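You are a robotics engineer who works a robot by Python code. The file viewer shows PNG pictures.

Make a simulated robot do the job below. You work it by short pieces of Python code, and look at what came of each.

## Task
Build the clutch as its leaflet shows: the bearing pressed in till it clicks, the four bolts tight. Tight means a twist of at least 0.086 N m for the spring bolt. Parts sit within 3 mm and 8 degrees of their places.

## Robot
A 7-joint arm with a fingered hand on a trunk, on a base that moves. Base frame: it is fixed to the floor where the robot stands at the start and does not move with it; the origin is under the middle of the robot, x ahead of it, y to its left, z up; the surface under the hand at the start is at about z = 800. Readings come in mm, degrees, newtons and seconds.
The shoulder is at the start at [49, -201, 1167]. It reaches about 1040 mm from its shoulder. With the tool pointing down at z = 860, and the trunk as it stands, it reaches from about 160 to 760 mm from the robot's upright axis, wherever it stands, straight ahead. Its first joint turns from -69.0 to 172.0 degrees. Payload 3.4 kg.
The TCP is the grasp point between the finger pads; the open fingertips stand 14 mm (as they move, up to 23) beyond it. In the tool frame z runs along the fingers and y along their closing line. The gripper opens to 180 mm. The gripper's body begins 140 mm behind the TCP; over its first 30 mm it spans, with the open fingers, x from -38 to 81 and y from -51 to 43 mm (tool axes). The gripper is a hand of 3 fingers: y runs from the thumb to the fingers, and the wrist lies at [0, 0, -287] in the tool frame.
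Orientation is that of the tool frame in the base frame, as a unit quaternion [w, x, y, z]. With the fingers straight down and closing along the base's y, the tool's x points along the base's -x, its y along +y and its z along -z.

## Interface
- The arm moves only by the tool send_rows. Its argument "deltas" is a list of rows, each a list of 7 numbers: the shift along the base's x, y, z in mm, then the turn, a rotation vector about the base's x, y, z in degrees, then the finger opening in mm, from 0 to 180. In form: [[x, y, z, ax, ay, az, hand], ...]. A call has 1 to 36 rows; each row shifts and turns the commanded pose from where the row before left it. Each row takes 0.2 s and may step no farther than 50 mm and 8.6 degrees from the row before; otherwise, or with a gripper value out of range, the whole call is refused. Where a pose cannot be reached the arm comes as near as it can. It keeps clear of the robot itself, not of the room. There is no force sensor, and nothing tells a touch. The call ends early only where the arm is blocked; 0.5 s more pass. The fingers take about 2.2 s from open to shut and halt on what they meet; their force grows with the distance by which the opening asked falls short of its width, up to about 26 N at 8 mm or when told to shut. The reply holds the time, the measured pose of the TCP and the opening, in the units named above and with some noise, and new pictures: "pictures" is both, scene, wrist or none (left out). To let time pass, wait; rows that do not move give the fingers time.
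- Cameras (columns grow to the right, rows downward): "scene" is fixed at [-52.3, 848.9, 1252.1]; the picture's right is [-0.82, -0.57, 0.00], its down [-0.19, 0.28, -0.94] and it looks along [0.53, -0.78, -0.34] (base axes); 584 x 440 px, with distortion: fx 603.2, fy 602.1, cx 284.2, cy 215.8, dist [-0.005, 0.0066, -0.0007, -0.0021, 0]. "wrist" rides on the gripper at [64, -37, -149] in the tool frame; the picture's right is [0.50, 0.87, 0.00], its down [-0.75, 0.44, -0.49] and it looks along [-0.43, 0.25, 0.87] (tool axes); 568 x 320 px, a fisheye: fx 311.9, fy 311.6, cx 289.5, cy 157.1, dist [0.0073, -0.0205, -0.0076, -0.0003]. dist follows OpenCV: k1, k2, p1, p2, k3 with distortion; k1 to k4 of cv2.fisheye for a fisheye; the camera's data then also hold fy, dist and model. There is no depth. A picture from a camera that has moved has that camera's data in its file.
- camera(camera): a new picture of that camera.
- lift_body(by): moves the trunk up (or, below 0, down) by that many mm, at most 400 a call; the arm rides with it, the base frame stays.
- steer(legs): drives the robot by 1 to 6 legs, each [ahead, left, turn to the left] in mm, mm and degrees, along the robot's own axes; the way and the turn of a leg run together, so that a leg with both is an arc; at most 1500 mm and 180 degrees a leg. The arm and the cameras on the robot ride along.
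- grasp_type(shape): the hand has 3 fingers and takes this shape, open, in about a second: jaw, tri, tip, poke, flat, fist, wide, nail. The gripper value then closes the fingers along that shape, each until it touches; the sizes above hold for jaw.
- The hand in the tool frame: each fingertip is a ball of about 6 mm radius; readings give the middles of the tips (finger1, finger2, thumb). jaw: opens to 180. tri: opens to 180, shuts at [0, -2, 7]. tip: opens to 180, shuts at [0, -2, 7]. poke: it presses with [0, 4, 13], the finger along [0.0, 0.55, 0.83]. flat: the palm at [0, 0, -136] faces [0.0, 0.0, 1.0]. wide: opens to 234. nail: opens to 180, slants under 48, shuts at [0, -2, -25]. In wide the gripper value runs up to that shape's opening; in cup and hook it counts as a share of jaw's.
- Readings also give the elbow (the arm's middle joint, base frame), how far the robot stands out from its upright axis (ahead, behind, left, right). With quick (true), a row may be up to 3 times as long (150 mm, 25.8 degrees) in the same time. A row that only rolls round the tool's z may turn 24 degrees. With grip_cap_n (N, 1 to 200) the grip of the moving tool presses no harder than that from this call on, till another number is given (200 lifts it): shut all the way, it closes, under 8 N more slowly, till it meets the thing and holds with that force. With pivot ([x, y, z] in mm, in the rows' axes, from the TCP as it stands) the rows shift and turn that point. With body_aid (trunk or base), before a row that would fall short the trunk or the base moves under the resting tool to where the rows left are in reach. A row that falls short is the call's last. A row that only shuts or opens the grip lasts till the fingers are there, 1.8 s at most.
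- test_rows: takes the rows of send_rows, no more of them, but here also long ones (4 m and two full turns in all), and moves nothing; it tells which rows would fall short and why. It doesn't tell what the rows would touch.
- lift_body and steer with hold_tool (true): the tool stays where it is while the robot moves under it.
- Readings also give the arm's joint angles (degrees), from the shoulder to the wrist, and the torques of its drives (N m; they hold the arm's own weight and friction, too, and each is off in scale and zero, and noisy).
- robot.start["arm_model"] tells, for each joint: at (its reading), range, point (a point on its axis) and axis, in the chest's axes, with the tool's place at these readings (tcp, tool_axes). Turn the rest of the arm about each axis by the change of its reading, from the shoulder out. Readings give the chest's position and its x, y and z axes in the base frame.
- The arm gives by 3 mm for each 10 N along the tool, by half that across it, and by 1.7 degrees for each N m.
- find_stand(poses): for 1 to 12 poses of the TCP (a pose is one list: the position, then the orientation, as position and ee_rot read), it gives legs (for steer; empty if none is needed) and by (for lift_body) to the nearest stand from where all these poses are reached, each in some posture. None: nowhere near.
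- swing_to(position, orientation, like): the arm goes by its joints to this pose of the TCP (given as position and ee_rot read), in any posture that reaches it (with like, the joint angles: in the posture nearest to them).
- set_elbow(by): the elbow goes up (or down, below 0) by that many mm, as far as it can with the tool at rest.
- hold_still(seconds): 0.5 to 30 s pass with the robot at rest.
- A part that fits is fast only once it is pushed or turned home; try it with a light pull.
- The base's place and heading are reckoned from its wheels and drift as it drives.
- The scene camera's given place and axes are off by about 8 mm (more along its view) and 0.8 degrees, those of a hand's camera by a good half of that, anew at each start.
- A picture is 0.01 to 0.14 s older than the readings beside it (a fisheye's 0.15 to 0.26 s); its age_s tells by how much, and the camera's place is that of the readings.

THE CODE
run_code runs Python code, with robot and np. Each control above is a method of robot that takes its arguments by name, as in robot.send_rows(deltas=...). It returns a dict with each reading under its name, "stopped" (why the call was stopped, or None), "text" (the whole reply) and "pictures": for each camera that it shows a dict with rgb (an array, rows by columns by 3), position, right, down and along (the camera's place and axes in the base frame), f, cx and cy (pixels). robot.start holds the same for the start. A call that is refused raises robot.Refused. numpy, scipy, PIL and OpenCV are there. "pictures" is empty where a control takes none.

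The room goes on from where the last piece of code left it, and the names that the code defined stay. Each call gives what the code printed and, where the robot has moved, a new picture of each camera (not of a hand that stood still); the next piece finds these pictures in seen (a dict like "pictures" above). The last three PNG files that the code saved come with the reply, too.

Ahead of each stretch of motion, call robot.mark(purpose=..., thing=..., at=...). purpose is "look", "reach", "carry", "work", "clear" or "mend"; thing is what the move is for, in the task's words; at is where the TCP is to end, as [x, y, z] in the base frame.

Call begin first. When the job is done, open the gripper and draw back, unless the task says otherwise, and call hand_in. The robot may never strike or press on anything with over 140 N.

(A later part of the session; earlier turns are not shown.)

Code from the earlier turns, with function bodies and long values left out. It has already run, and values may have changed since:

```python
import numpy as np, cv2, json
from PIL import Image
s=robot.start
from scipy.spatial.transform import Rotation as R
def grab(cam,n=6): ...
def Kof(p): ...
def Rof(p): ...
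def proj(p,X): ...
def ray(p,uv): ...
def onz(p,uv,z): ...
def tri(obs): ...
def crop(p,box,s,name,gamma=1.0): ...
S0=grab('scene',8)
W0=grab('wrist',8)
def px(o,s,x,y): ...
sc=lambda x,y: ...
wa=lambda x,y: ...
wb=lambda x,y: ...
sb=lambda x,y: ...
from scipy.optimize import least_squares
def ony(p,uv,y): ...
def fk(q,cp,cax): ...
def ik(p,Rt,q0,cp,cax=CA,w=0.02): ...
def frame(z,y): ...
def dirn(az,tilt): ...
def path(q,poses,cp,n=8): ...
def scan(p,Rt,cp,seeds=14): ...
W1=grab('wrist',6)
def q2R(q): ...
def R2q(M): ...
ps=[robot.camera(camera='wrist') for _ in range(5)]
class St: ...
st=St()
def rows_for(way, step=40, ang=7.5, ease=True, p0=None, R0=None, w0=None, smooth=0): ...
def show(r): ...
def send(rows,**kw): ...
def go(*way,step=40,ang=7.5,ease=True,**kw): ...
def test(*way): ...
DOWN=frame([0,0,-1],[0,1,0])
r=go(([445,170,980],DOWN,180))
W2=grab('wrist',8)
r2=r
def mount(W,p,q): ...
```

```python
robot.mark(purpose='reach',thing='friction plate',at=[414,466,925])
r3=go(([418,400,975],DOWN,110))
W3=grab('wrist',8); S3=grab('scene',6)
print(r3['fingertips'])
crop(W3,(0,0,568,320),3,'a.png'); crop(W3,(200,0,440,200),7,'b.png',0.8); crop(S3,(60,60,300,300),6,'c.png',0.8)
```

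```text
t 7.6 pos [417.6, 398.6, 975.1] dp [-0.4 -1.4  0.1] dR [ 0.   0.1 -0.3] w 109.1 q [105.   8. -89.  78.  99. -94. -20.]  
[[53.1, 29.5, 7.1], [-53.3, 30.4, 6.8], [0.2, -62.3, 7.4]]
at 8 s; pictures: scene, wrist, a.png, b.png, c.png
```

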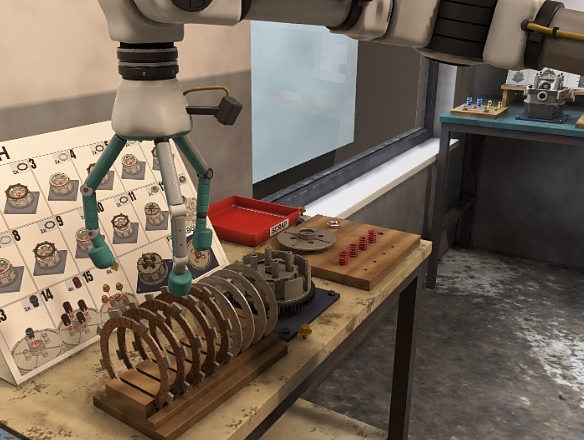

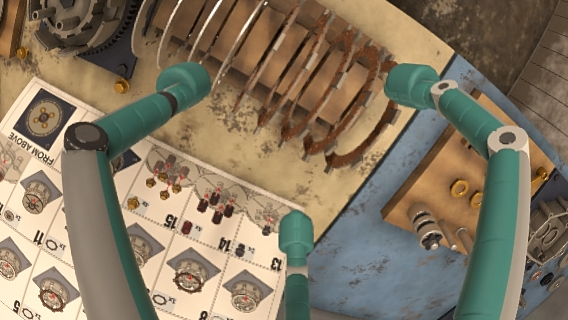

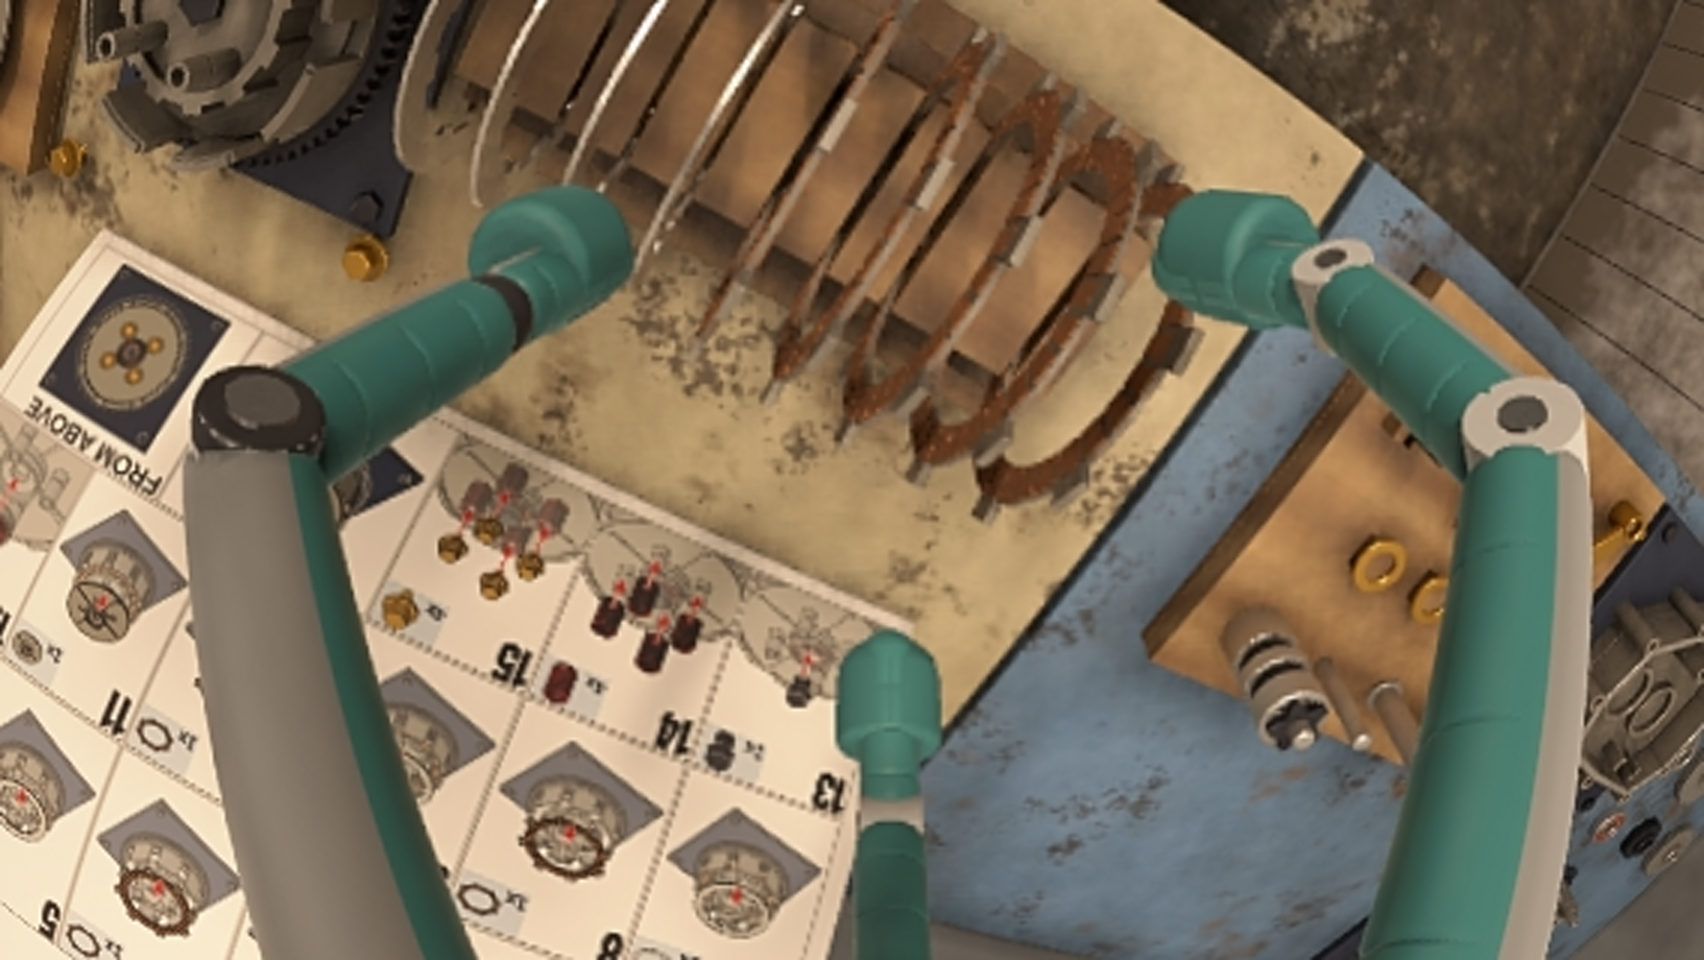

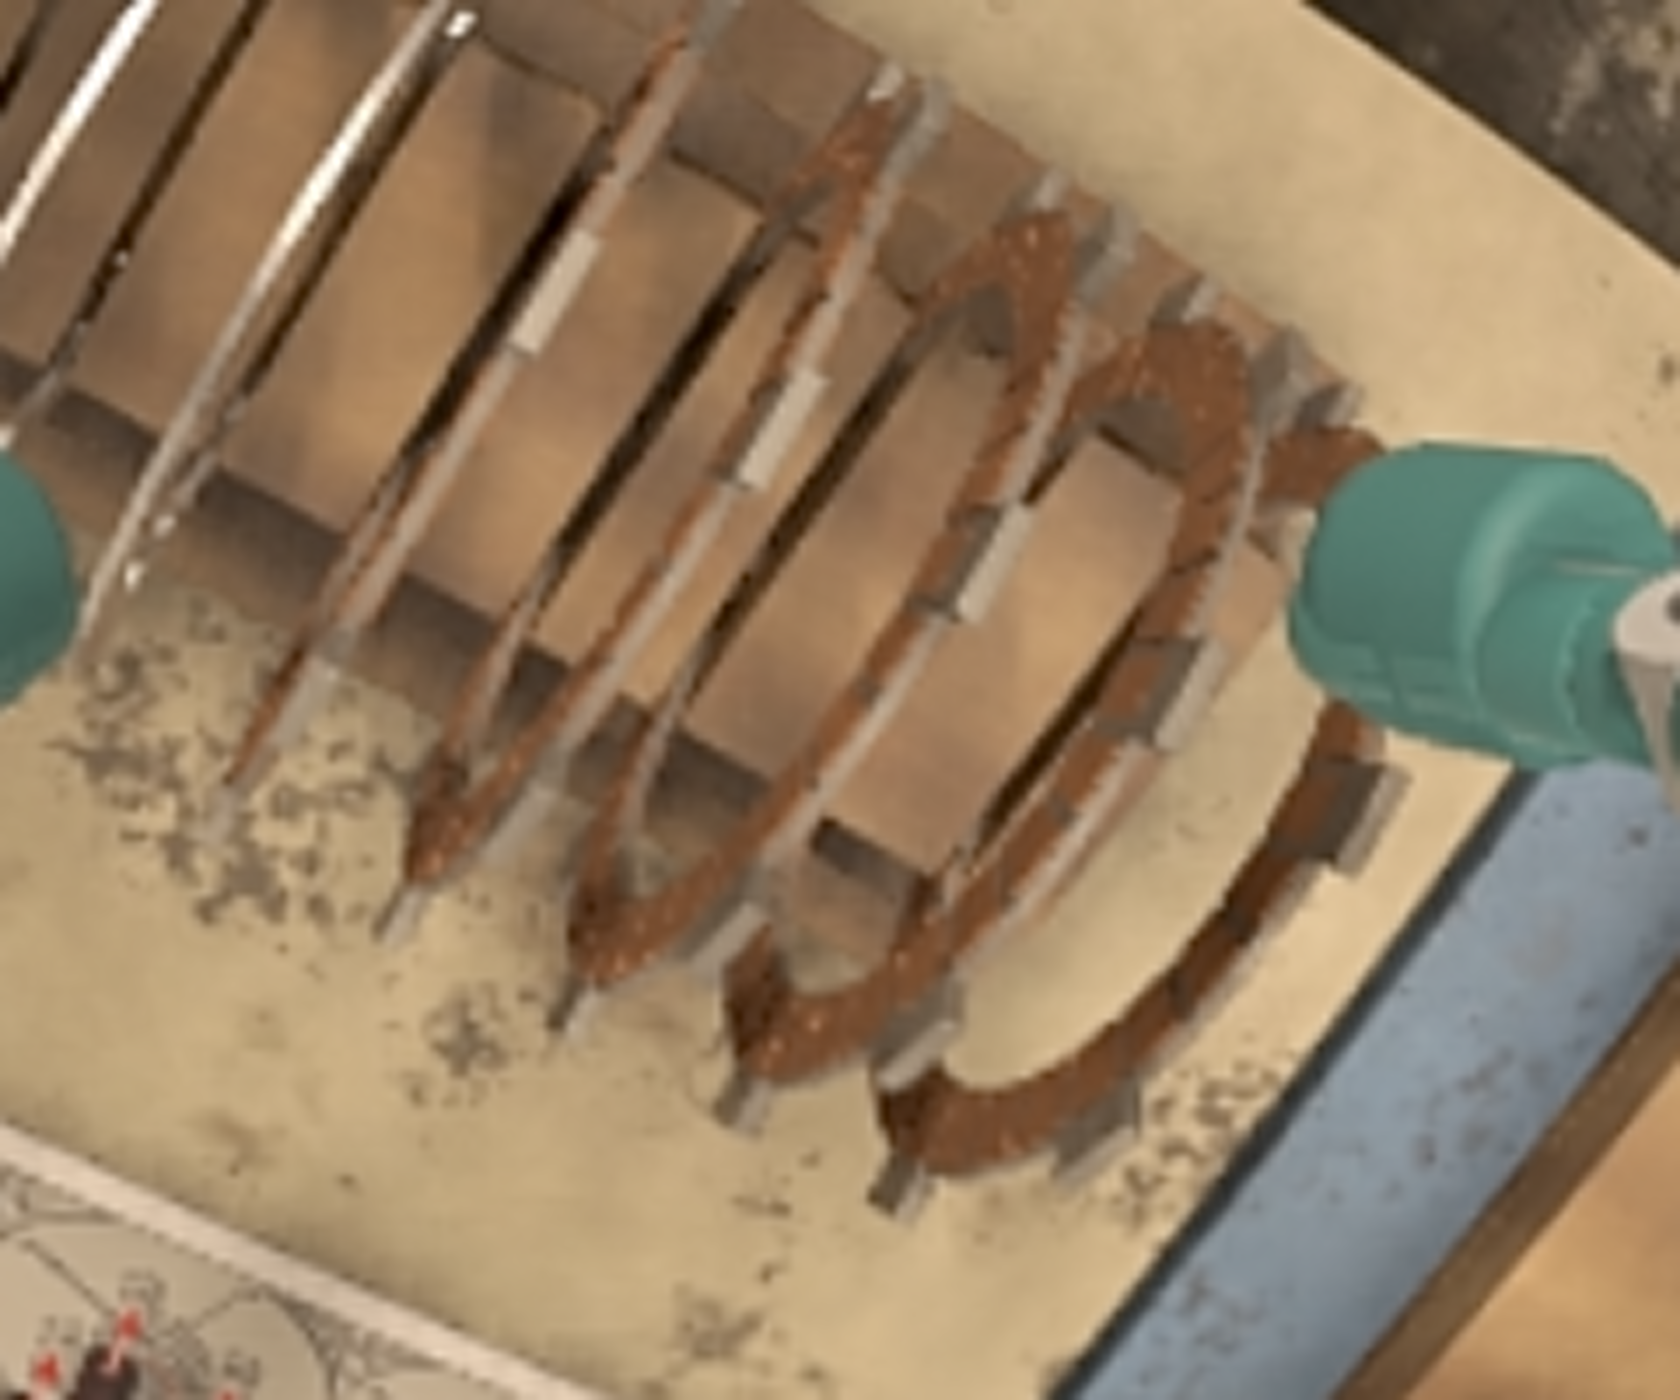

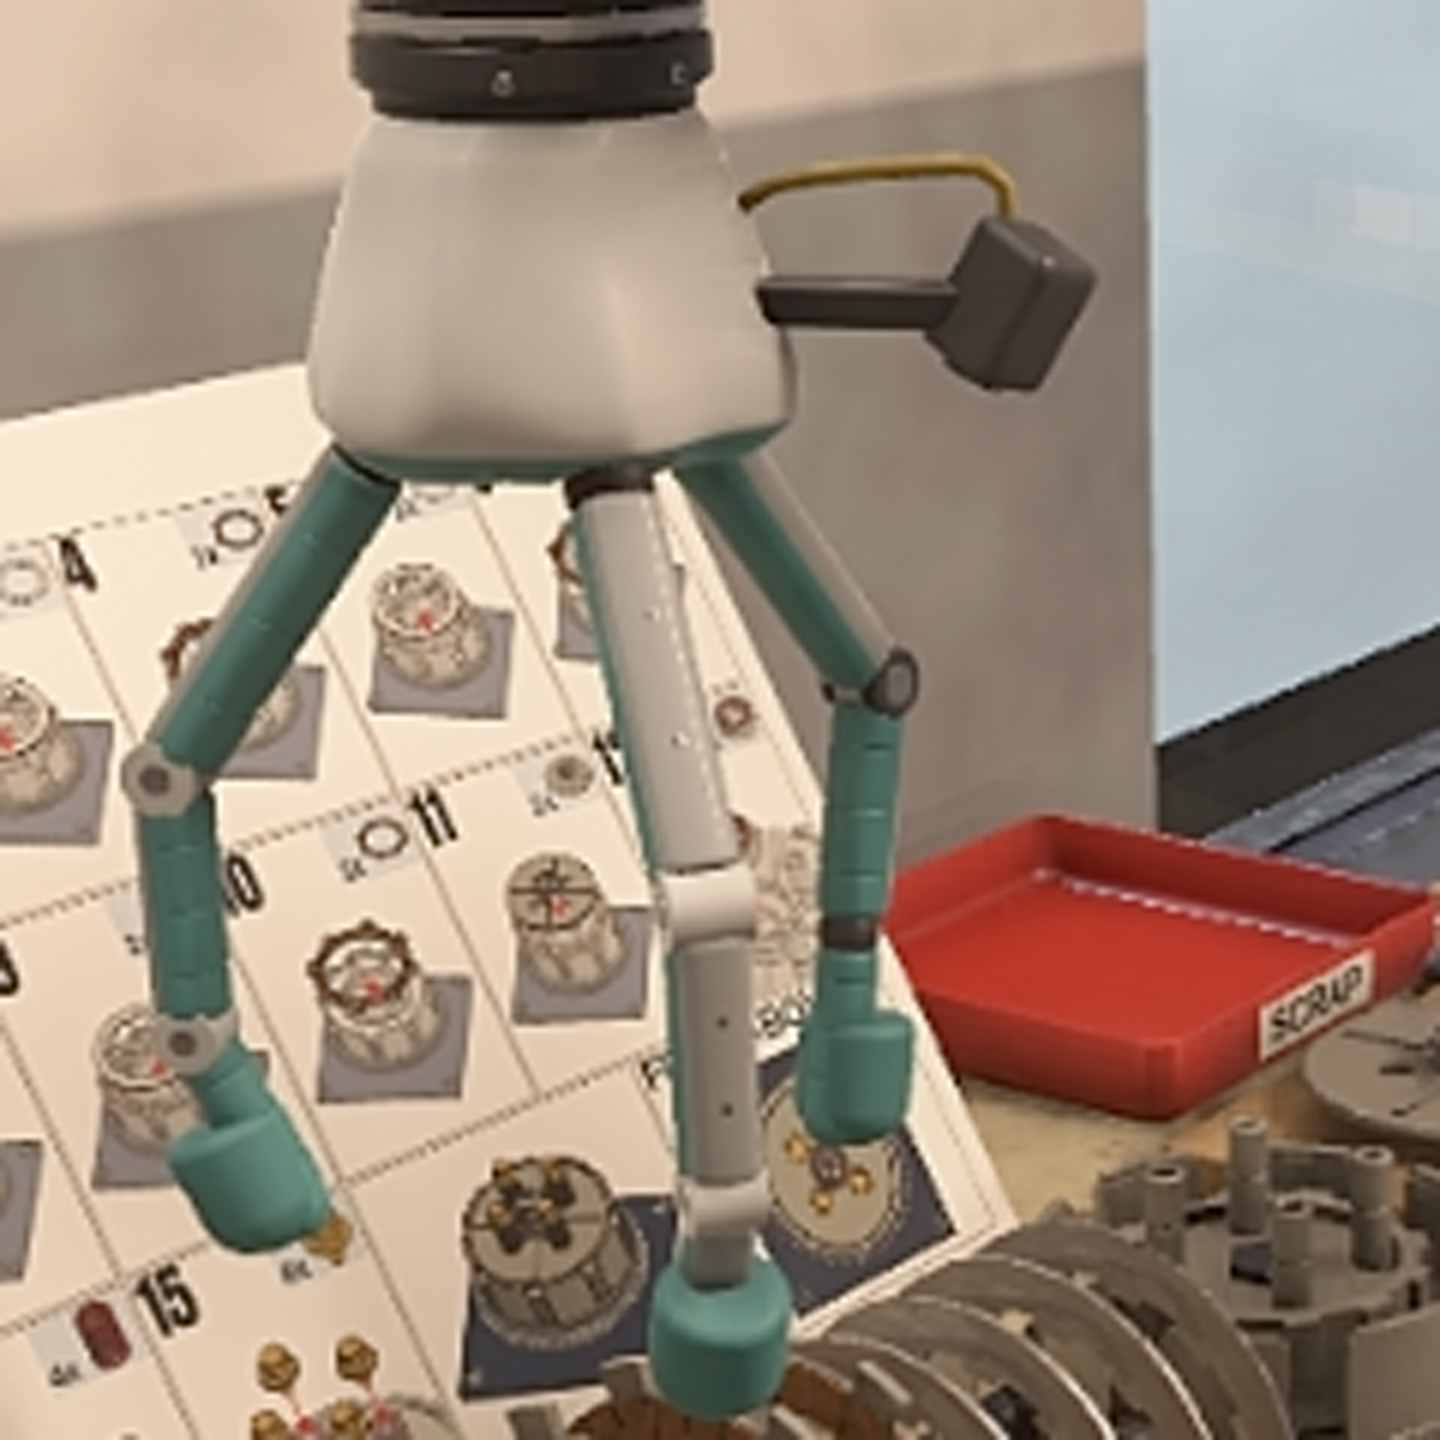

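```python
w2a=lambda x,y:px((160,0),7,x,y); w2r=lambda x,y:px((340,20),8,x,y); w2l=lambda x,y:px((120,120),5,x,y)
f3=lambda x,y:px((0,0),3,x,y); w1c=lambda x,y:px((190,70),9,x,y); sa=lambda x,y:px((0,100),6,x,y)
V={'W0':W0,'W1':W1,'W2':W2,'W3':W3,'S':S0}
man={
'P1':{'W0':wa(890,772),'W2':w2a(810,303),'S':sc(690,472)},
'P2':{'W0':wa(1070,898),'W2':w2a(1107,460),'S':sc(600,533),'W1':f3(447,358)},
'P3':{'W0':wa(935,1092),'W2':w2a(950,735),'S':sc(448,495),'W3':f3(178,76)},
'P4':{'W0':wa(750,975),'W2':w2a(660,592),'S':sc(547,437),'W3':f3(105,46)},
'B2':{'W0':wa(815,1368),'W2':w2a(1037,1092),'W1':f3(533,497),'W3':f3(360,263)},
'L1':{'W0':wa(30,1192),'W2':w2a(137,905),'W3':f3(105,229)},
'L2':{'W1':f3(882,707),'W3':f3(912,612),'W2':w2l(1568,628),'S':sa(105,1712)},
'LA':{'W2':w2l(443,308),'W3':f3(132,354),'S':sa(1188,925),'W0':f3(1016,506)},
'L11':{'W2':w2l(514,783),'W3':f3(102,603),'S':sa(920,665),'W0':f3(1061,690)},
'L9':{'W2':w2l(1046,940),'W3':f3(406,765),'S':sa(520,828),'W1':f3(575,803)},
'L8':{'W3':f3(570,833),'S':sa(281,925),'W1':f3(674,841)},
'BP':{'W2':w2a(1603,205),'W1':w1c(215,128),'S':sc(668,1080)},
'BB':{'W2':w2a(1525,228),'W1':w1c(135,165),'S':sc(670,1018)},
'RK':{'W2':w2r(607,97),'W1':w1c(378,130),'S':sb(1452,735)},
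'RK2':{'W1':w1c(1410,728),'S':sb(597,1380)},
'BL':{'W2':w2r(262,708),'W1':w1c(103,610)},
'BC':{'W0':wa(630,168),'S':sc(1047,765)},
'BR':{'W0':wb(667,178),'S':sc(1005,262),'W1':f3(60,224)},
'SP':{'W0':wb(1567,88),'S':sc(1072,472),'W1':f3(230,166)},
}
del man['L9']['W3']
def adj(p,dr,dt,world=False):
    # dr (deg), dt (mm): in camera axes, or in world axes
    q=dict(p); M=Rof(p); Rr=R.from_rotvec(np.radians(dr)).as_matrix()
    if world: M2=M@Rr.T; q['position']=p['position']+dt
    else: M2=Rr.T@M; q['position']=p['position']+M.T@dt
    q['right'],q['down'],q['along']=M2; return q
def BA(V,obs,group,sig=0.4,verbose=True,extra=None):
    names=[n for n in V if n[0]=='W']; pn=list(obs); X0=np.array([tri([(V[v],uv) for v,uv in obs[k].items()])[0] for k in pn])
    gs=sorted(set(group.values())); byv={v:[(i,obs[k][v]) for i,k in enumerate(pn) if v in obs[k]] for v in V}
    nv=len(names); n0=12+6*nv+4*len(gs)
    def cams(x):
        out={'S':adj(V['S'],x[6:9],x[9:12])}
        for i,n in enumerate(names):
            c=adj(V[n],x[0:3],x[3:6]); e=x[12+6*i:18+6*i]; c=adj(c,e[:3],e[3:],True)
            if n in group:
                j=12+6*nv+4*gs.index(group[n]); g=x[j:j+4]; Rz=R.from_euler('z',g[3],degrees=True).as_matrix(); o=np.array([440,160,0.])
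                c=adj(c,[0,0,g[3]],Rz@(c['position']-o)+o+g[:3]-c['position'],True)
            out[n]=c
        return out
    pri=np.r_[[.3]*3,[2.5]*3,[.6]*3,[6,6,10],np.tile([.06]*3+[.4]*3,nv),np.tile([6,6,1,.6],len(gs))]
    def f(x):
        cs=cams(x); X=x[n0:].reshape(-1,3); res=[x[:n0]/pri]
        for v,l in byv.items():
            if l: res.append(((proj(cs[v],X[[i for i,_ in l]])-np.array([u for _,u in l]))/sig).ravel())
        return np.concatenate(res)
    from scipy.sparse import lil_matrix
    m=len(f(np.r_[np.zeros(n0),X0.ravel()])); Sp=lil_matrix((m,n0+X0.size)); Sp[:,:n0]=1; k=n0
    for v,l in byv.items():
        for i,_ in l: Sp[k:k+2,n0+3*i:n0+3*i+3]=1; k+=2
    from scipy.optimize._numdiff import approx_derivative, group_columns
    Sp=Sp.tocsr(); gr=group_columns(Sp); x=np.r_[np.zeros(n0),X0.ravel()]
    for it in range(12):
        r0=f(x); J=approx_derivative(f,x,method='2-point',abs_step=1e-4,sparsity=(Sp,gr)).toarray()
        w=np.ones(m); w[n0:]=1/np.sqrt(1+(r0[n0:]/2)**2)
        H=(J*w[:,None]).T@(J*w[:,None]); dx=-np.linalg.solve(H+1e-6*np.eye(len(x)),(J*w[:,None]).T@(r0*w)); x+=dx
        if np.abs(dx).max()<2e-3: break
    sd=np.sqrt(np.diag(np.linalg.inv(H+1e-6*np.eye(len(x)))))
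    if verbose:
        with np.printoptions(precision=2):
            print('mount',x[:6],sd[:6]);print('scene',x[6:12],sd[6:12]); print('per view',x[12:12+6*nv].reshape(-1,6)); print('drift',x[12+6*nv:n0]); print('median px',np.median(np.abs(f(x)[n0:]))*sig)
    return cams(x),dict(zip(pn,x[n0:].reshape(-1,3))),x[:n0]
cs,X,xb=BA(V,man,{'W0':0})
for k in man: print(k,X[k],{v:np.round(proj(cs[v],X[k])[0]-uv,1).tolist() for v,uv in man[k].items()})
```

```text
mount [-0.67 -0.56 -0.15  0.02 -0.75 -1.32] [0.17 0.13 0.14 2.42 2.34 2.36]
scene [ 0.13  0.76  0.16 -7.09  4.13  6.48] [0.22 0.17 0.21 3.23 3.63 3.3 ]
per view [[ 0.   -0.02  0.   -0.01 -0.    0.15]
 [-0.08 -0.09 -0.05  0.49 -0.45  0.15]
 [-0.    0.05  0.02 -0.26 -0.08 -0.18]
 [ 0.08  0.03  0.02 -0.24  0.51 -0.11]]
drift [-2.59 -0.05  0.96 -0.08]
median px 0.12453074068415049
P1 [420.9 139.1 885.9] {'W0': [0.2, -0.0], 'W2': [-0.1, 0.2], 'S': [0.2, 0.1]}
P2 [419.9 176.8 885.9] {'W0': [0.1, -0.3], 'W2': [-0.1, -0.2], 'S': [-0.4, -0.1], 'W1': [0.2, 0.3]}
P3 [458.  178.4 886. ] {'W0': [0.0, -0.1], 'W2': [-0.1, 0.0], 'S': [-0.1, -0.1], 'W3': [0.1, -0.0]}
P4 [459.  140.  886.1] {'W0': [0.2, 0.0], 'W2': [-0.2, -0.1], 'S': [-0.1, -0.1], 'W3': [0.2, 0.0]}
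B2 [526.5 236.  816.8] {'W0': [-0.2, -0.2], 'W2': [0.4, -0.4], 'W1': [-0.5, 0.7], 'W3': [0.1, 0.2]}
L1 [577.   88.3 805.3] {'W0': [-0.2, -0.1], 'W2': [0.2, 0.2], 'W3': [-0.1, -0.2]}
L2 [575.1 507.8 802.6] {'W1': [0.0, -0.2], 'W3': [0.7, 3.7], 'W2': [-0.6, -0.0], 'S': [0.1, -0.1]}
LA [599.3 146.6 843.5] {'W2': [0.4, -0.1], 'W3': [-0.0, -0.2], 'S': [0.1, -0.1], 'W0': [-1.3, 0.6]}
L11 [644.8 197.9 927. ] {'W2': [-0.1, -0.1], 'W3': [0.0, -0.0], 'S': [-0.0, 0.0], 'W0': [0.1, 3.3]}
L9 [642.9 332.7 924. ] {'W2': [0.2, 0.2], 'S': [-0.1, 0.2], 'W1': [-0.7, -0.2]}
L8 [642.7 399.4 922.7] {'W3': [0.1, 0.1], 'S': [-0.0, -0.0], 'W1': [-0.1, -0.2]}
BP [358.8 235.7 803.3] {'W2': [0.0, 0.1], 'W1': [-0.1, 0.2], 'S': [2.3, 0.1]}
BB [368.9 225.7 809.3] {'W2': [0.1, 0.1], 'W1': [-0.2, -0.2], 'S': [-0.1, 0.0]}
RK [344.  259.4 811.3] {'W2': [0.2, -0.3], 'W1': [-2.2, 0.2], 'S': [-0.2, 0.1]}
RK2 [351.6 482.3 810.4] {'W1': [0.0, -0.0], 'S': [-0.0, -0.0]}
BL [436.2 256.6 839.1] {'W2': [-0.0, -0.1], 'W1': [0.0, 0.1]}
BC [364.2  76.5 804.6] {'W0': [-0.0, 0.0], 'S': [0.0, 0.0]}
BR [ 504.3 -152.9  829.2] {'W0': [-0.1, -0.0], 'S': [0.3, -0.0], 'W1': [0.3, 0.2]}
SP [402.5  -3.  840.4] {'W0': [0.1, 0.1], 'S': [-0.1, 0.0], 'W1': [-0.2, -0.3]}
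at 8 s; pictures: none, as the robot has not moved
```

```python
def gray(p): return p['rgb'].astype(np.float32).mean(2)
def ortho(c,o,u,v,nu,nv,res,img=None):
    g=np.stack(np.meshgrid(np.arange(nu),np.arange(nv)),-1).reshape(-1,2)*res
    Xp=np.array(o,float)+g[:,:1]*np.array(u,float)+g[:,1:]*np.array(v,float); uv=proj(c,Xp).reshape(nv,nu,2).astype(np.float32)
    front=(((Xp-c['position'])@c['along'])>0).reshape(nv,nu); uv[~front]=-99
    im=c['rgb'].astype(np.float32) if img is None else img
    h,w=im.shape[:2]; ok=(uv[...,0]>1)&(uv[...,0]<w-2)&(uv[...,1]>1)&(uv[...,1]<h-2)
    return cv2.remap(im,uv[...,0],uv[...,1],cv2.INTER_CUBIC),ok
def patches(cs,o,u,v,nu,nv,tag,res=0.7,hw=22,sr=5,th=0.86,grid=36,blur=1.5):
    o,u,v=map(np.array,(o,u,v)); O={}
    for n,c in cs.items():
        im,ok=ortho(c,o,u,v,nu,nv,res,gray(c)); im=np.log(np.maximum(im,5)); O[n]=(cv2.GaussianBlur(im,(0,0),blur)-cv2.GaussianBlur(im,(0,0),7),ok)
    obs={}
    for y in range(hw+sr,nv-hw-sr,grid):
        for x in range(hw+sr,nu-hw-sr,grid):
            vis=[n for n in O if O[n][1][y-hw-sr:y+hw+sr+1,x-hw-sr:x+hw+sr+1].all()]; best={}
            for a in vis:
                T=O[a][0][y-hw:y+hw+1,x-hw:x+hw+1]; gy,gx=np.gradient(T); ev=np.linalg.eigvalsh([[np.mean(gx*gx),np.mean(gx*gy)],[np.mean(gx*gy),np.mean(gy*gy)]])
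                if ev[0]<2e-5 or ev[0]<0.2*ev[1]: continue
                d={a:(0,0)}
                for b in vis:
                    if b==a: continue
                    m=cv2.matchTemplate(O[b][0][y-hw-sr:y+hw+sr+1,x-hw-sr:x+hw+sr+1],T,cv2.TM_CCOEFF_NORMED); j,i=np.unravel_index(m.argmax(),m.shape)
                    if m[j,i]<th or not(0<i<2*sr and 0<j<2*sr): continue
                    d[b]=(i-sr+.5*(m[j,i-1]-m[j,i+1])/(m[j,i-1]-2*m[j,i]+m[j,i+1]),j-sr+.5*(m[j-1,i]-m[j+1,i])/(m[j-1,i]-2*m[j,i]+m[j+1,i]))
                if len(d)>len(best): best=d
            if len(best)>=2: obs[f'{tag}{x}_{y}']={n:proj(cs[n],o+u*(x+e[0])*res+v*(y+e[1])*res)[0] for n,e in best.items()}
    return obs
def leafplane(X):
    P=np.array([X[k] for k in X if k[0]=='L' and k not in('L1','L2')]+[X['L1']]); c=P.mean(0); n=np.linalg.svd(P-c)[2][2]; u=np.array([0,1.,0]); u-=n*(u@n); u/=np.linalg.norm(u); v=np.cross(n,u); v*=np.sign(v[2]); o=X['L1']-n*((X['L1']-c)@n); return o,u,v
for k,v_ in (('L2','W3'),('L11','W0'),('BP','S'),('RK','W1')): man[k].pop(v_,None)
o,u,v=leafplane(X); print(o,u*10,v*10)
ob=dict(man); ob.update(patches(cs,[310,-240,798],[1,0,0],[0,1,0],600,1130,'T',grid=30)); n1=len(ob); ob.update(patches(cs,o,u,v,600,430,'L',grid=48)); print(n1,len(ob),{n:sum(n in d for d in ob.values()) for n in V})
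cs,X,xb=BA(V,ob,{'W0':0},sig=0.3)
print('table z',np.percentile([X[k][2] for k in X if k[0]=='T'],[10,25,50,75,90]))
for k in man: print(k,X[k])
```

```text
[577.4  88.3 805.1] [ 0. 10. -0.] [4.8 0.  8.8]
75 150 {'W0': 125, 'W1': 84, 'W2': 98, 'W3': 65, 'S': 93}
mount [-0.69 -0.5  -0.04 -0.18 -0.96 -1.93] [0.16 0.1  0.13 2.41 2.32 2.33]
scene [ 0.29  0.97  0.19 -9.89  6.66  6.45] [0.13 0.13 0.17 2.75 2.81 2.77]
per view [[ 0.03 -0.04  0.   -0.01 -0.01  0.37]
 [-0.07 -0.06 -0.12  0.75 -0.59 -0.04]
 [ 0.    0.04  0.03 -0.36 -0.21 -0.41]
 [ 0.04  0.03  0.08 -0.42  0.78  0.11]]
drift [-3.31 -2.08  2.33 -0.1 ]
median px 0.04003929803070605
table z [797.7 798.3 799.  799.7 800.1]
P1 [420.4 138.9 886. ]
P2 [419.4 176.7 886. ]
P3 [457.6 178.2 886.1]
P4 [458.5 139.8 886.2]
B2 [526.2 236.  816.8]
L1 [577.   87.9 804.4]
L2 [574.1 508.  803.5]
LA [598.3 146.7 844.1]
L11 [644.2 197.6 927.3]
L9 [642.5 332.1 924.3]
L8 [642.1 399.1 922.9]
BP [358.1 235.9 802.9]
BB [368.4 225.8 809.5]
RK [343.7 259.5 811.5]
RK2 [351.8 482.6 810.1]
BL [435.7 256.5 839.4]
BC [363.2  75.9 804.7]
BR [ 503.3 -154.8  829. ]
SP [401.5  -4.  840.4]
at 8 s; pictures: none, as the robot has not moved
```

```python
Cb=np.mean([X[k] for k in('P1','P2','P3','P4')],0); print(Cb,[ (np.hypot(*(X[k]-Cb)[:2]).round(2),np.degrees(np.arctan2(*(X[k]-Cb)[1::-1])).round(1)) for k in('P1','P2','P3','P4')])
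def u8(im,g=0.8): return np.clip(255*(np.clip(im,0,255)/255)**g,0,255).astype(np.uint8)
def topview(c,z,cen=None,half=70,res=0.1,g=0.8):
    cen=Cb if cen is None else cen; n=int(2*half/res)
    im,_=ortho(c,[cen[0]+half,cen[1]+half,z],[0,-1,0],[-1,0,0],n,n,res); return u8(im,g)   # up=+x, left=+y
# height of the hub's top and of the wall's top by matching views
def zscan(a,b,r0,r1,zs):
    out=[]
    for z in zs:
        A=topview(cs[a],z,res=.4).astype(np.float32).mean(2); B=topview(cs[b],z,res=.4).astype(np.float32).mean(2)
        yy,xx=np.mgrid[:A.shape[0],:A.shape[1]]; rr=np.hypot(xx-175,yy-175)*.4; m=(rr>r0)&(rr<r1)
        f=lambda I:cv2.GaussianBlur(I,(0,0),2.5)-cv2.GaussianBlur(I,(0,0),8)
        out.append(np.corrcoef(f(A)[m],f(B)[m])[0,1])
    return zs[np.argmax(out)],max(out)
zs=np.arange(850,875,.5)
for a,b in(('W2','W0'),('W2','W1'),('W2','S')): print(a,b,'hub',zscan(a,b,32,42,zs),'wall',zscan(a,b,55,62,zs))
im=topview(cs['W2'],864)
for rr in(35,38,41,56,60): cv2.circle(im,(700,700),rr*10,(0,255,255),1)
Image.fromarray(im).save('a.png')
def faceview(c,cen,half=70,res=0.12,g=0.7):
    n=int(2*half/res); im,_=ortho(c,[cen[0]+half,cen[1],cen[2]+half],[-1,0,0],[0,0,-1],n,n,res); return u8(im,g)
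Image.fromarray(faceview(cs['S'],[414,467,868])).save('b.png')
```

```text
[439.  158.4 886.1] [(np.float64(26.94), np.float64(-133.6)), (np.float64(26.79), np.float64(136.9)), (np.float64(27.18), np.float64(46.8)), (np.float64(26.99), np.float64(-43.6))]
W2 W0 hub (np.float64(862.0), np.float64(0.6961771856370751)) wall (np.float64(866.5), np.float64(0.7106225595870683))
W2 W1 hub (np.float64(861.0), np.float64(0.5585561734361675)) wall (np.float64(865.5), np.float64(0.46234605968943454))
W2 S hub (np.float64(861.0), np.float64(0.4580469742801098)) wall (np.float64(866.5), np.float64(0.3339462854184499))
at 8 s; pictures: a.png, b.png
```

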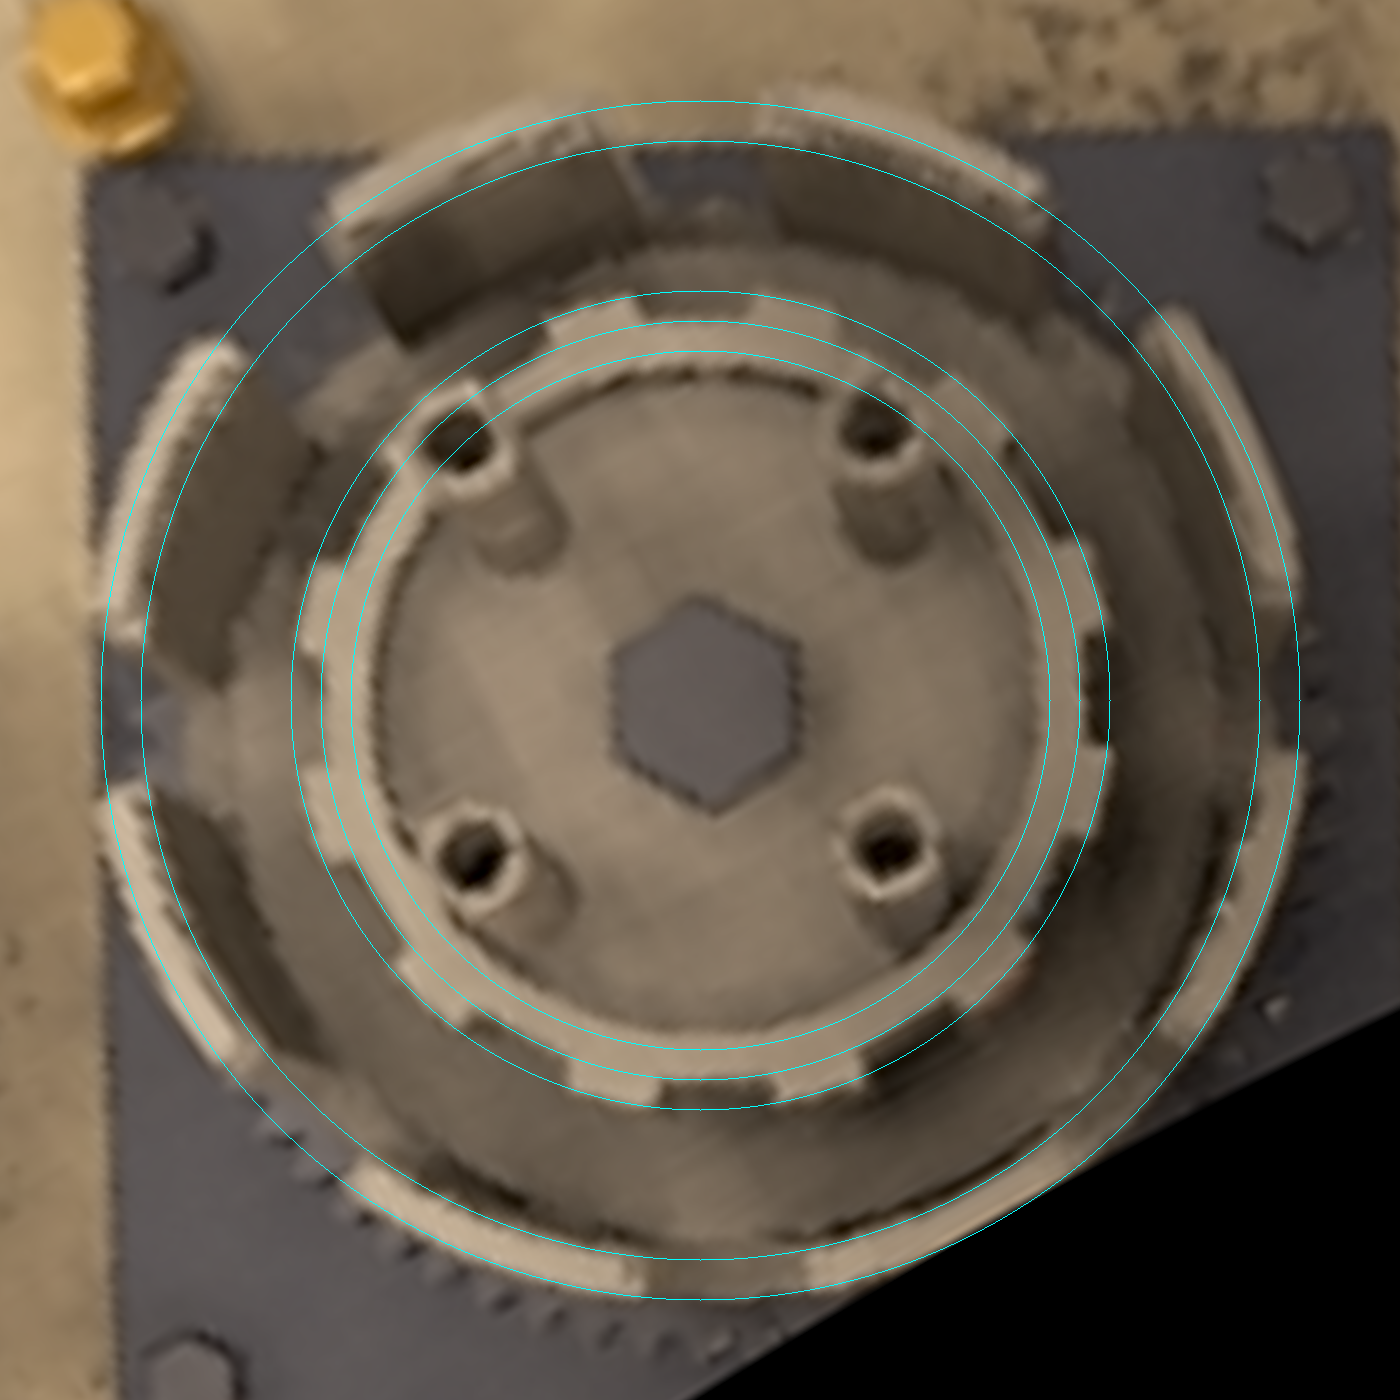

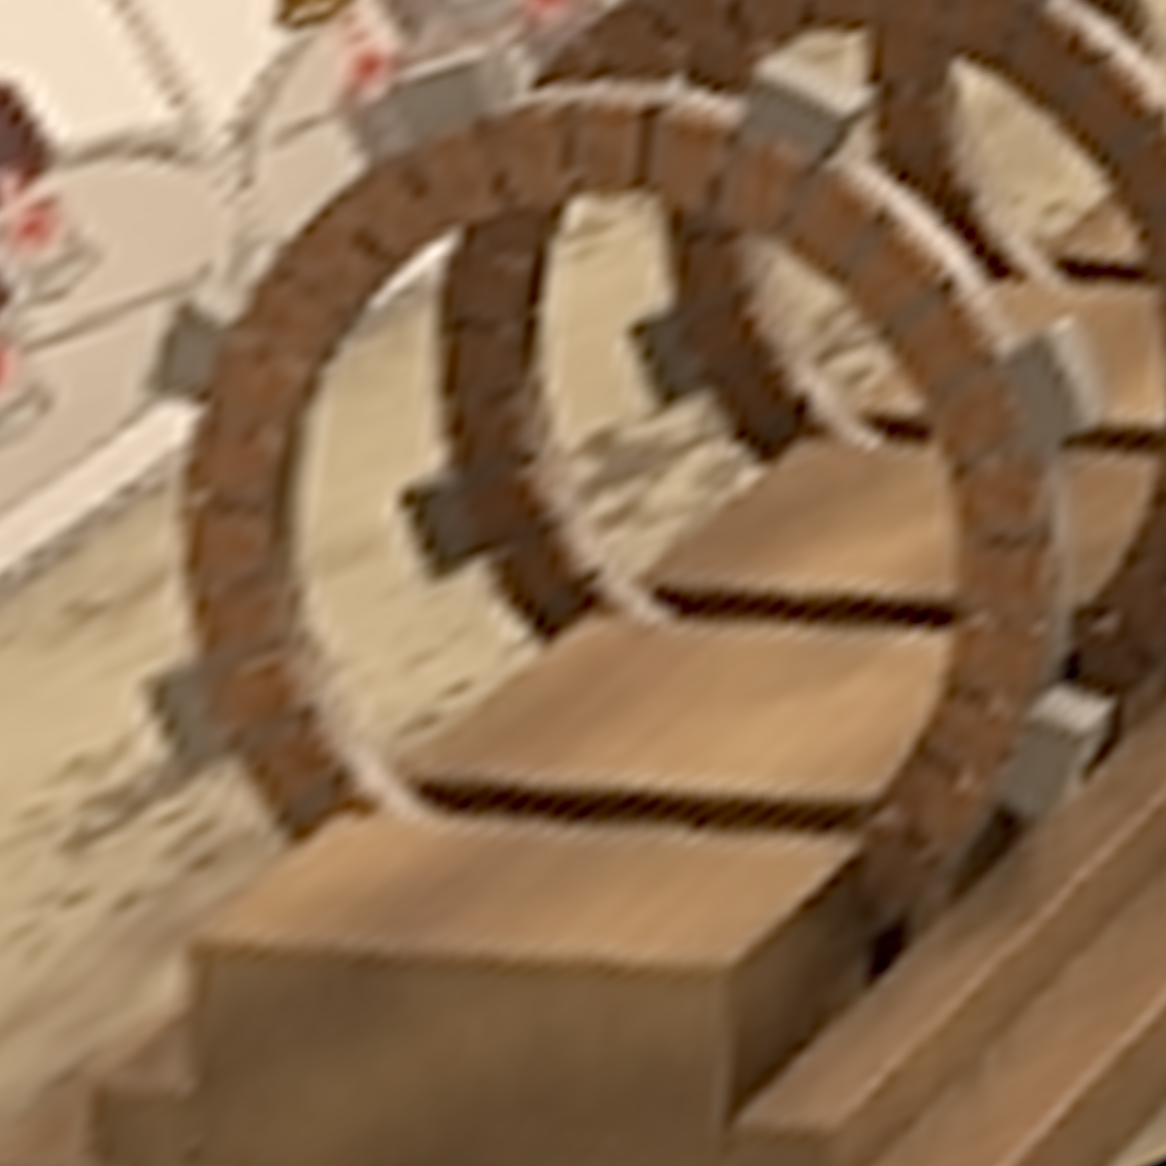

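```python
from scipy.ndimage import map_coordinates
DIM={'F':dict(ro=54.5,ri=43.,t=3.2,tw=12.,rt=61.),'S':dict(ro=54.5,ri=42.5,t=2.,tw=9.,rt=39.5)}
def profile(kind,D,na=5,nt=2,nr=2):
    # points, tangents, outward normals of the outline; features centred on angle 0
    P=[];N=[];tag=[]
    def arc(r,a0,a1,n,sg,tg):
        for a in a0+(a1-a0)*(np.arange(n)+.5)/n: e=np.array([np.cos(a),np.sin(a)]); P.append(r*e); N.append(sg*e); tag.append(tg)
    nf=8 if kind=='F' else 12; rb=D['ro'] if kind=='F' else D['ri']; sg=1 if kind=='F' else -1; h=np.arcsin(D['tw']/2/rb)
    for k in range(nf):
        a=2*np.pi*k/nf; e=np.array([np.cos(a),np.sin(a)]); f=np.array([-e[1],e[0]])
        arc(rb,a+h*1.15,a+2*np.pi/nf-h*1.15,8 if kind=='F' else 3,sg,0)
        for u in(-.25,0,.25): P.append(e*D['rt']+f*D['tw']*u); N.append(sg*e); tag.append(1)
        for sd in(-1,1):
            for u in((.35,.55,.75) if kind=='F' else(.4,.6)): P.append(e*(rb*np.cos(h)*(1-u)+D['rt']*u)+f*sd*D['tw']/2); N.append(sd*f); tag.append(2)
    arc(D['ri'] if kind=='F' else D['ro'],0,2*np.pi,72,-sg,3)
    P=np.c_[np.array(P),np.zeros(len(P))]; N=np.c_[np.array(N),np.zeros(len(N))]; return P,np.cross([0,0,1.],N),N,np.array(tag)
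def ring_edges(kind,D,c,Rm,cam,sel=None):
    P,T,N,tag=profile(kind,D); Pw=P@Rm.T+c; Tw=T@Rm.T; Nw=N@Rm.T; z=Rm[:,2]
    if sel is None:
        sg=np.sign((cam['position']-c)@z); v=cam['position']-Pw; far=(Nw*v).sum(1)>0
        d=proj(cam,Pw+z*D['t']/2)-proj(cam,Pw-z*D['t']/2); tt=proj(cam,Pw+Tw*.1)-proj(cam,Pw); tt/=np.linalg.norm(tt,axis=1)[:,None]+1e-9
        wide=np.abs(d[:,0]*tt[:,1]-d[:,1]*tt[:,0])>1.8; i1=np.where(~far|wide)[0]; i2=np.where(far)[0]
        sel=(np.r_[i1,i2],np.r_[np.full(len(i1),sg),np.full(len(i2),-sg)])
    i,sgn=sel; return Pw[i]+sgn[:,None]*z*D['t']/2,Tw[i],sel
def greenmask(c,dil=2):
    im=c['rgb'].astype(np.float32); m=((im[...,1]>im[...,0]*1.15+3)&(im[...,1]>im[...,2]*0.98)).astype(np.uint8); return cv2.dilate(m,np.ones((2*dil+1,)*2,np.uint8))>0
def snap(c,Pw,Tw,sr,gmin=5):
    uv=proj(c,Pw); t=proj(c,Pw+Tw*.1)-uv; t/=np.linalg.norm(t,axis=1)[:,None]+1e-9; n=np.c_[-t[:,1],t[:,0]]
    if 'sm' not in c: c['sm']=cv2.GaussianBlur(c['rgb'].astype(np.float32),(0,0),.5); c['gm']=greenmask(c)
    ss=np.arange(-sr-.5,sr+.51,.125); G=uv[:,None]+ss[None,:,None]*n[:,None]
    I=np.stack([map_coordinates(c['sm'][...,k],[G[...,1],G[...,0]],order=3,mode='nearest',prefilter=False) for k in range(3)],-1)
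    g=np.linalg.norm(I[:,8:]-I[:,:-8],axis=2)/np.sqrt(3); so=ss[4:-4]
    pk=np.zeros_like(g,bool); pk[:,1:-1]=(g[:,1:-1]>=g[:,:-2])&(g[:,1:-1]>g[:,2:])
    sco=np.where(pk,np.sqrt(g)*np.exp(-.5*(so/(sr*.7))**2),0); j=sco.argmax(1); gj=g[np.arange(len(j)),j]
    h,w=c['gm'].shape; ins=(uv[:,0]>2)&(uv[:,0]<w-3)&(uv[:,1]>2)&(uv[:,1]<h-3)
    ok=ins&(sco.max(1)>0)&(gj>gmin); ok[ins]&=~c['gm'][uv[ins,1].round().astype(int),uv[ins,0].round().astype(int)]
    return uv+so[j][:,None]*n,n,ok*np.minimum(gj/20,1)**.5
def fit_ring(kind,c0,R0,cams,pri=(3,3,3,2,2,4),vis=None,dims=(),srs=(3,2.5,2,1.5,1.2,1.2),ret=False):
    D0=dict(DIM[kind]); x=np.zeros(6+len(dims)); pr=np.r_[pri,[1.]*len(dims)]
    def un(x):
        D=dict(D0)
        for k,d in zip(dims,x[6:]): D[k]+=d
        return D,c0+R0@x[:3],R0@R.from_rotvec(np.radians(x[3:6])).as_matrix()
    for sr in srs:
        D,c,Rm=un(x); ms=[]
        for cam in cams:
            Pw,Tw,sel=ring_edges(kind,D,c,Rm,cam); tg,n,w=snap(cam,Pw,Tw,sr)
            if vis is not None: w=w*vis(Pw,cam)
            ms.append((cam,sel,tg,n,w))
        def f(x):
            D,c,Rm=un(x); return np.concatenate([x/pr*.4]+[((proj(cam,ring_edges(kind,D,c,Rm,cam,sel)[0])-tg)*n).sum(1)*w for cam,sel,tg,n,w in ms])
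        rr=least_squares(f,x,loss='cauchy',f_scale=max(.35,sr/4),diff_step=None,max_nfev=15); x=rr.x
    D,c,Rm=un(x); e=rr.fun[len(x):]; w=np.concatenate([m[4] for m in ms]); sco=float(np.sum(w*np.exp(-.5*(e/np.maximum(w,1e-6)/.4)**2)))
    return c,Rm,D,sco
def over(cam,pts,name=None,s=7,pad=12,g=0.75,box=None,cols=((0,255,255),(255,0,255),(255,255,0),(0,255,0))):
    if not isinstance(pts,list): pts=[pts]
    U=[proj(cam,p) for p in pts]; a=np.vstack(U); h,w=cam['rgb'].shape[:2]
    if box is None: box=(int(max(0,a[:,0].min()-pad)),int(max(0,a[:,1].min()-pad)),int(min(w,a[:,0].max()+pad)),int(min(h,a[:,1].max()+pad)))
    im=crop(cam,box,s,None,g).copy()
    for u,col in zip(U,cols*9):
        for q in u: cv2.circle(im,tuple(np.round(((q-box[:2]+.5)*s-.5)*16).astype(int).tolist()),26,col,-1,cv2.LINE_AA,4)
    if name: Image.fromarray(im).save(name)
    return im
def side(ims,name):
    h=max(i.shape[0] for i in ims); Image.fromarray(np.hstack([np.pad(i,((0,h-i.shape[0]),(0,6),(0,0))) for i in ims])).save(name)
RN=np.array([np.sin(np.radians(2.08)),np.cos(np.radians(2.08)),0])
def rackR(ph): # ring frame: z along the rack, feature 0 at ph degrees from the top toward +x
    e=np.cos(np.radians(ph))*np.array([0,0,1.])+np.sin(np.radians(ph))*np.cross(RN,[0,0,1.]); return np.c_[e,np.cross(RN,e),RN]
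def descr(c,Rm,n):
    z=Rm[:,2]; e=Rm[:,0]; ph=np.degrees(np.arctan2(e@np.cross(RN,[0,0,1.]),e[2]))%(360/n)
    return f'c {c} yaw {np.degrees(np.arctan2(z[0],z[1])):.1f} lean {np.degrees(np.arcsin(-z[2])):.1f} phase {ph:.1f}'
visF1=lambda P,cam:(P[:,2]>843)*1.
c1,R1,D1,sco=fit_ring('F',np.array([413.5,464.,868]),rackR(22.5),[cs['S'],cs['W3'],cs['W1']],vis=visF1,dims=('ro','ri','t','tw','rt'),srs=(5,4,3,2.5,2,1.5,1.2,1.2)); print(descr(c1,R1,8),D1,sco)
side([over(cs[n],ring_edges('F',D1,c1,R1,cs[n])[0]) for n in('S','W3','W1')],'a.png')
```

```text
c [411.7 465.7 869.4] yaw 2.6 lean -0.4 phase 22.2 {'ro': np.float64(55.873612102877615), 'ri': np.float64(43.031062287929906), 't': np.float64(-0.45065954398155217), 'tw': np.float64(13.347025550625554), 'rt': np.float64(62.22921817434821)} 220.58578934596005
at 8 s; pictures: a.png
```

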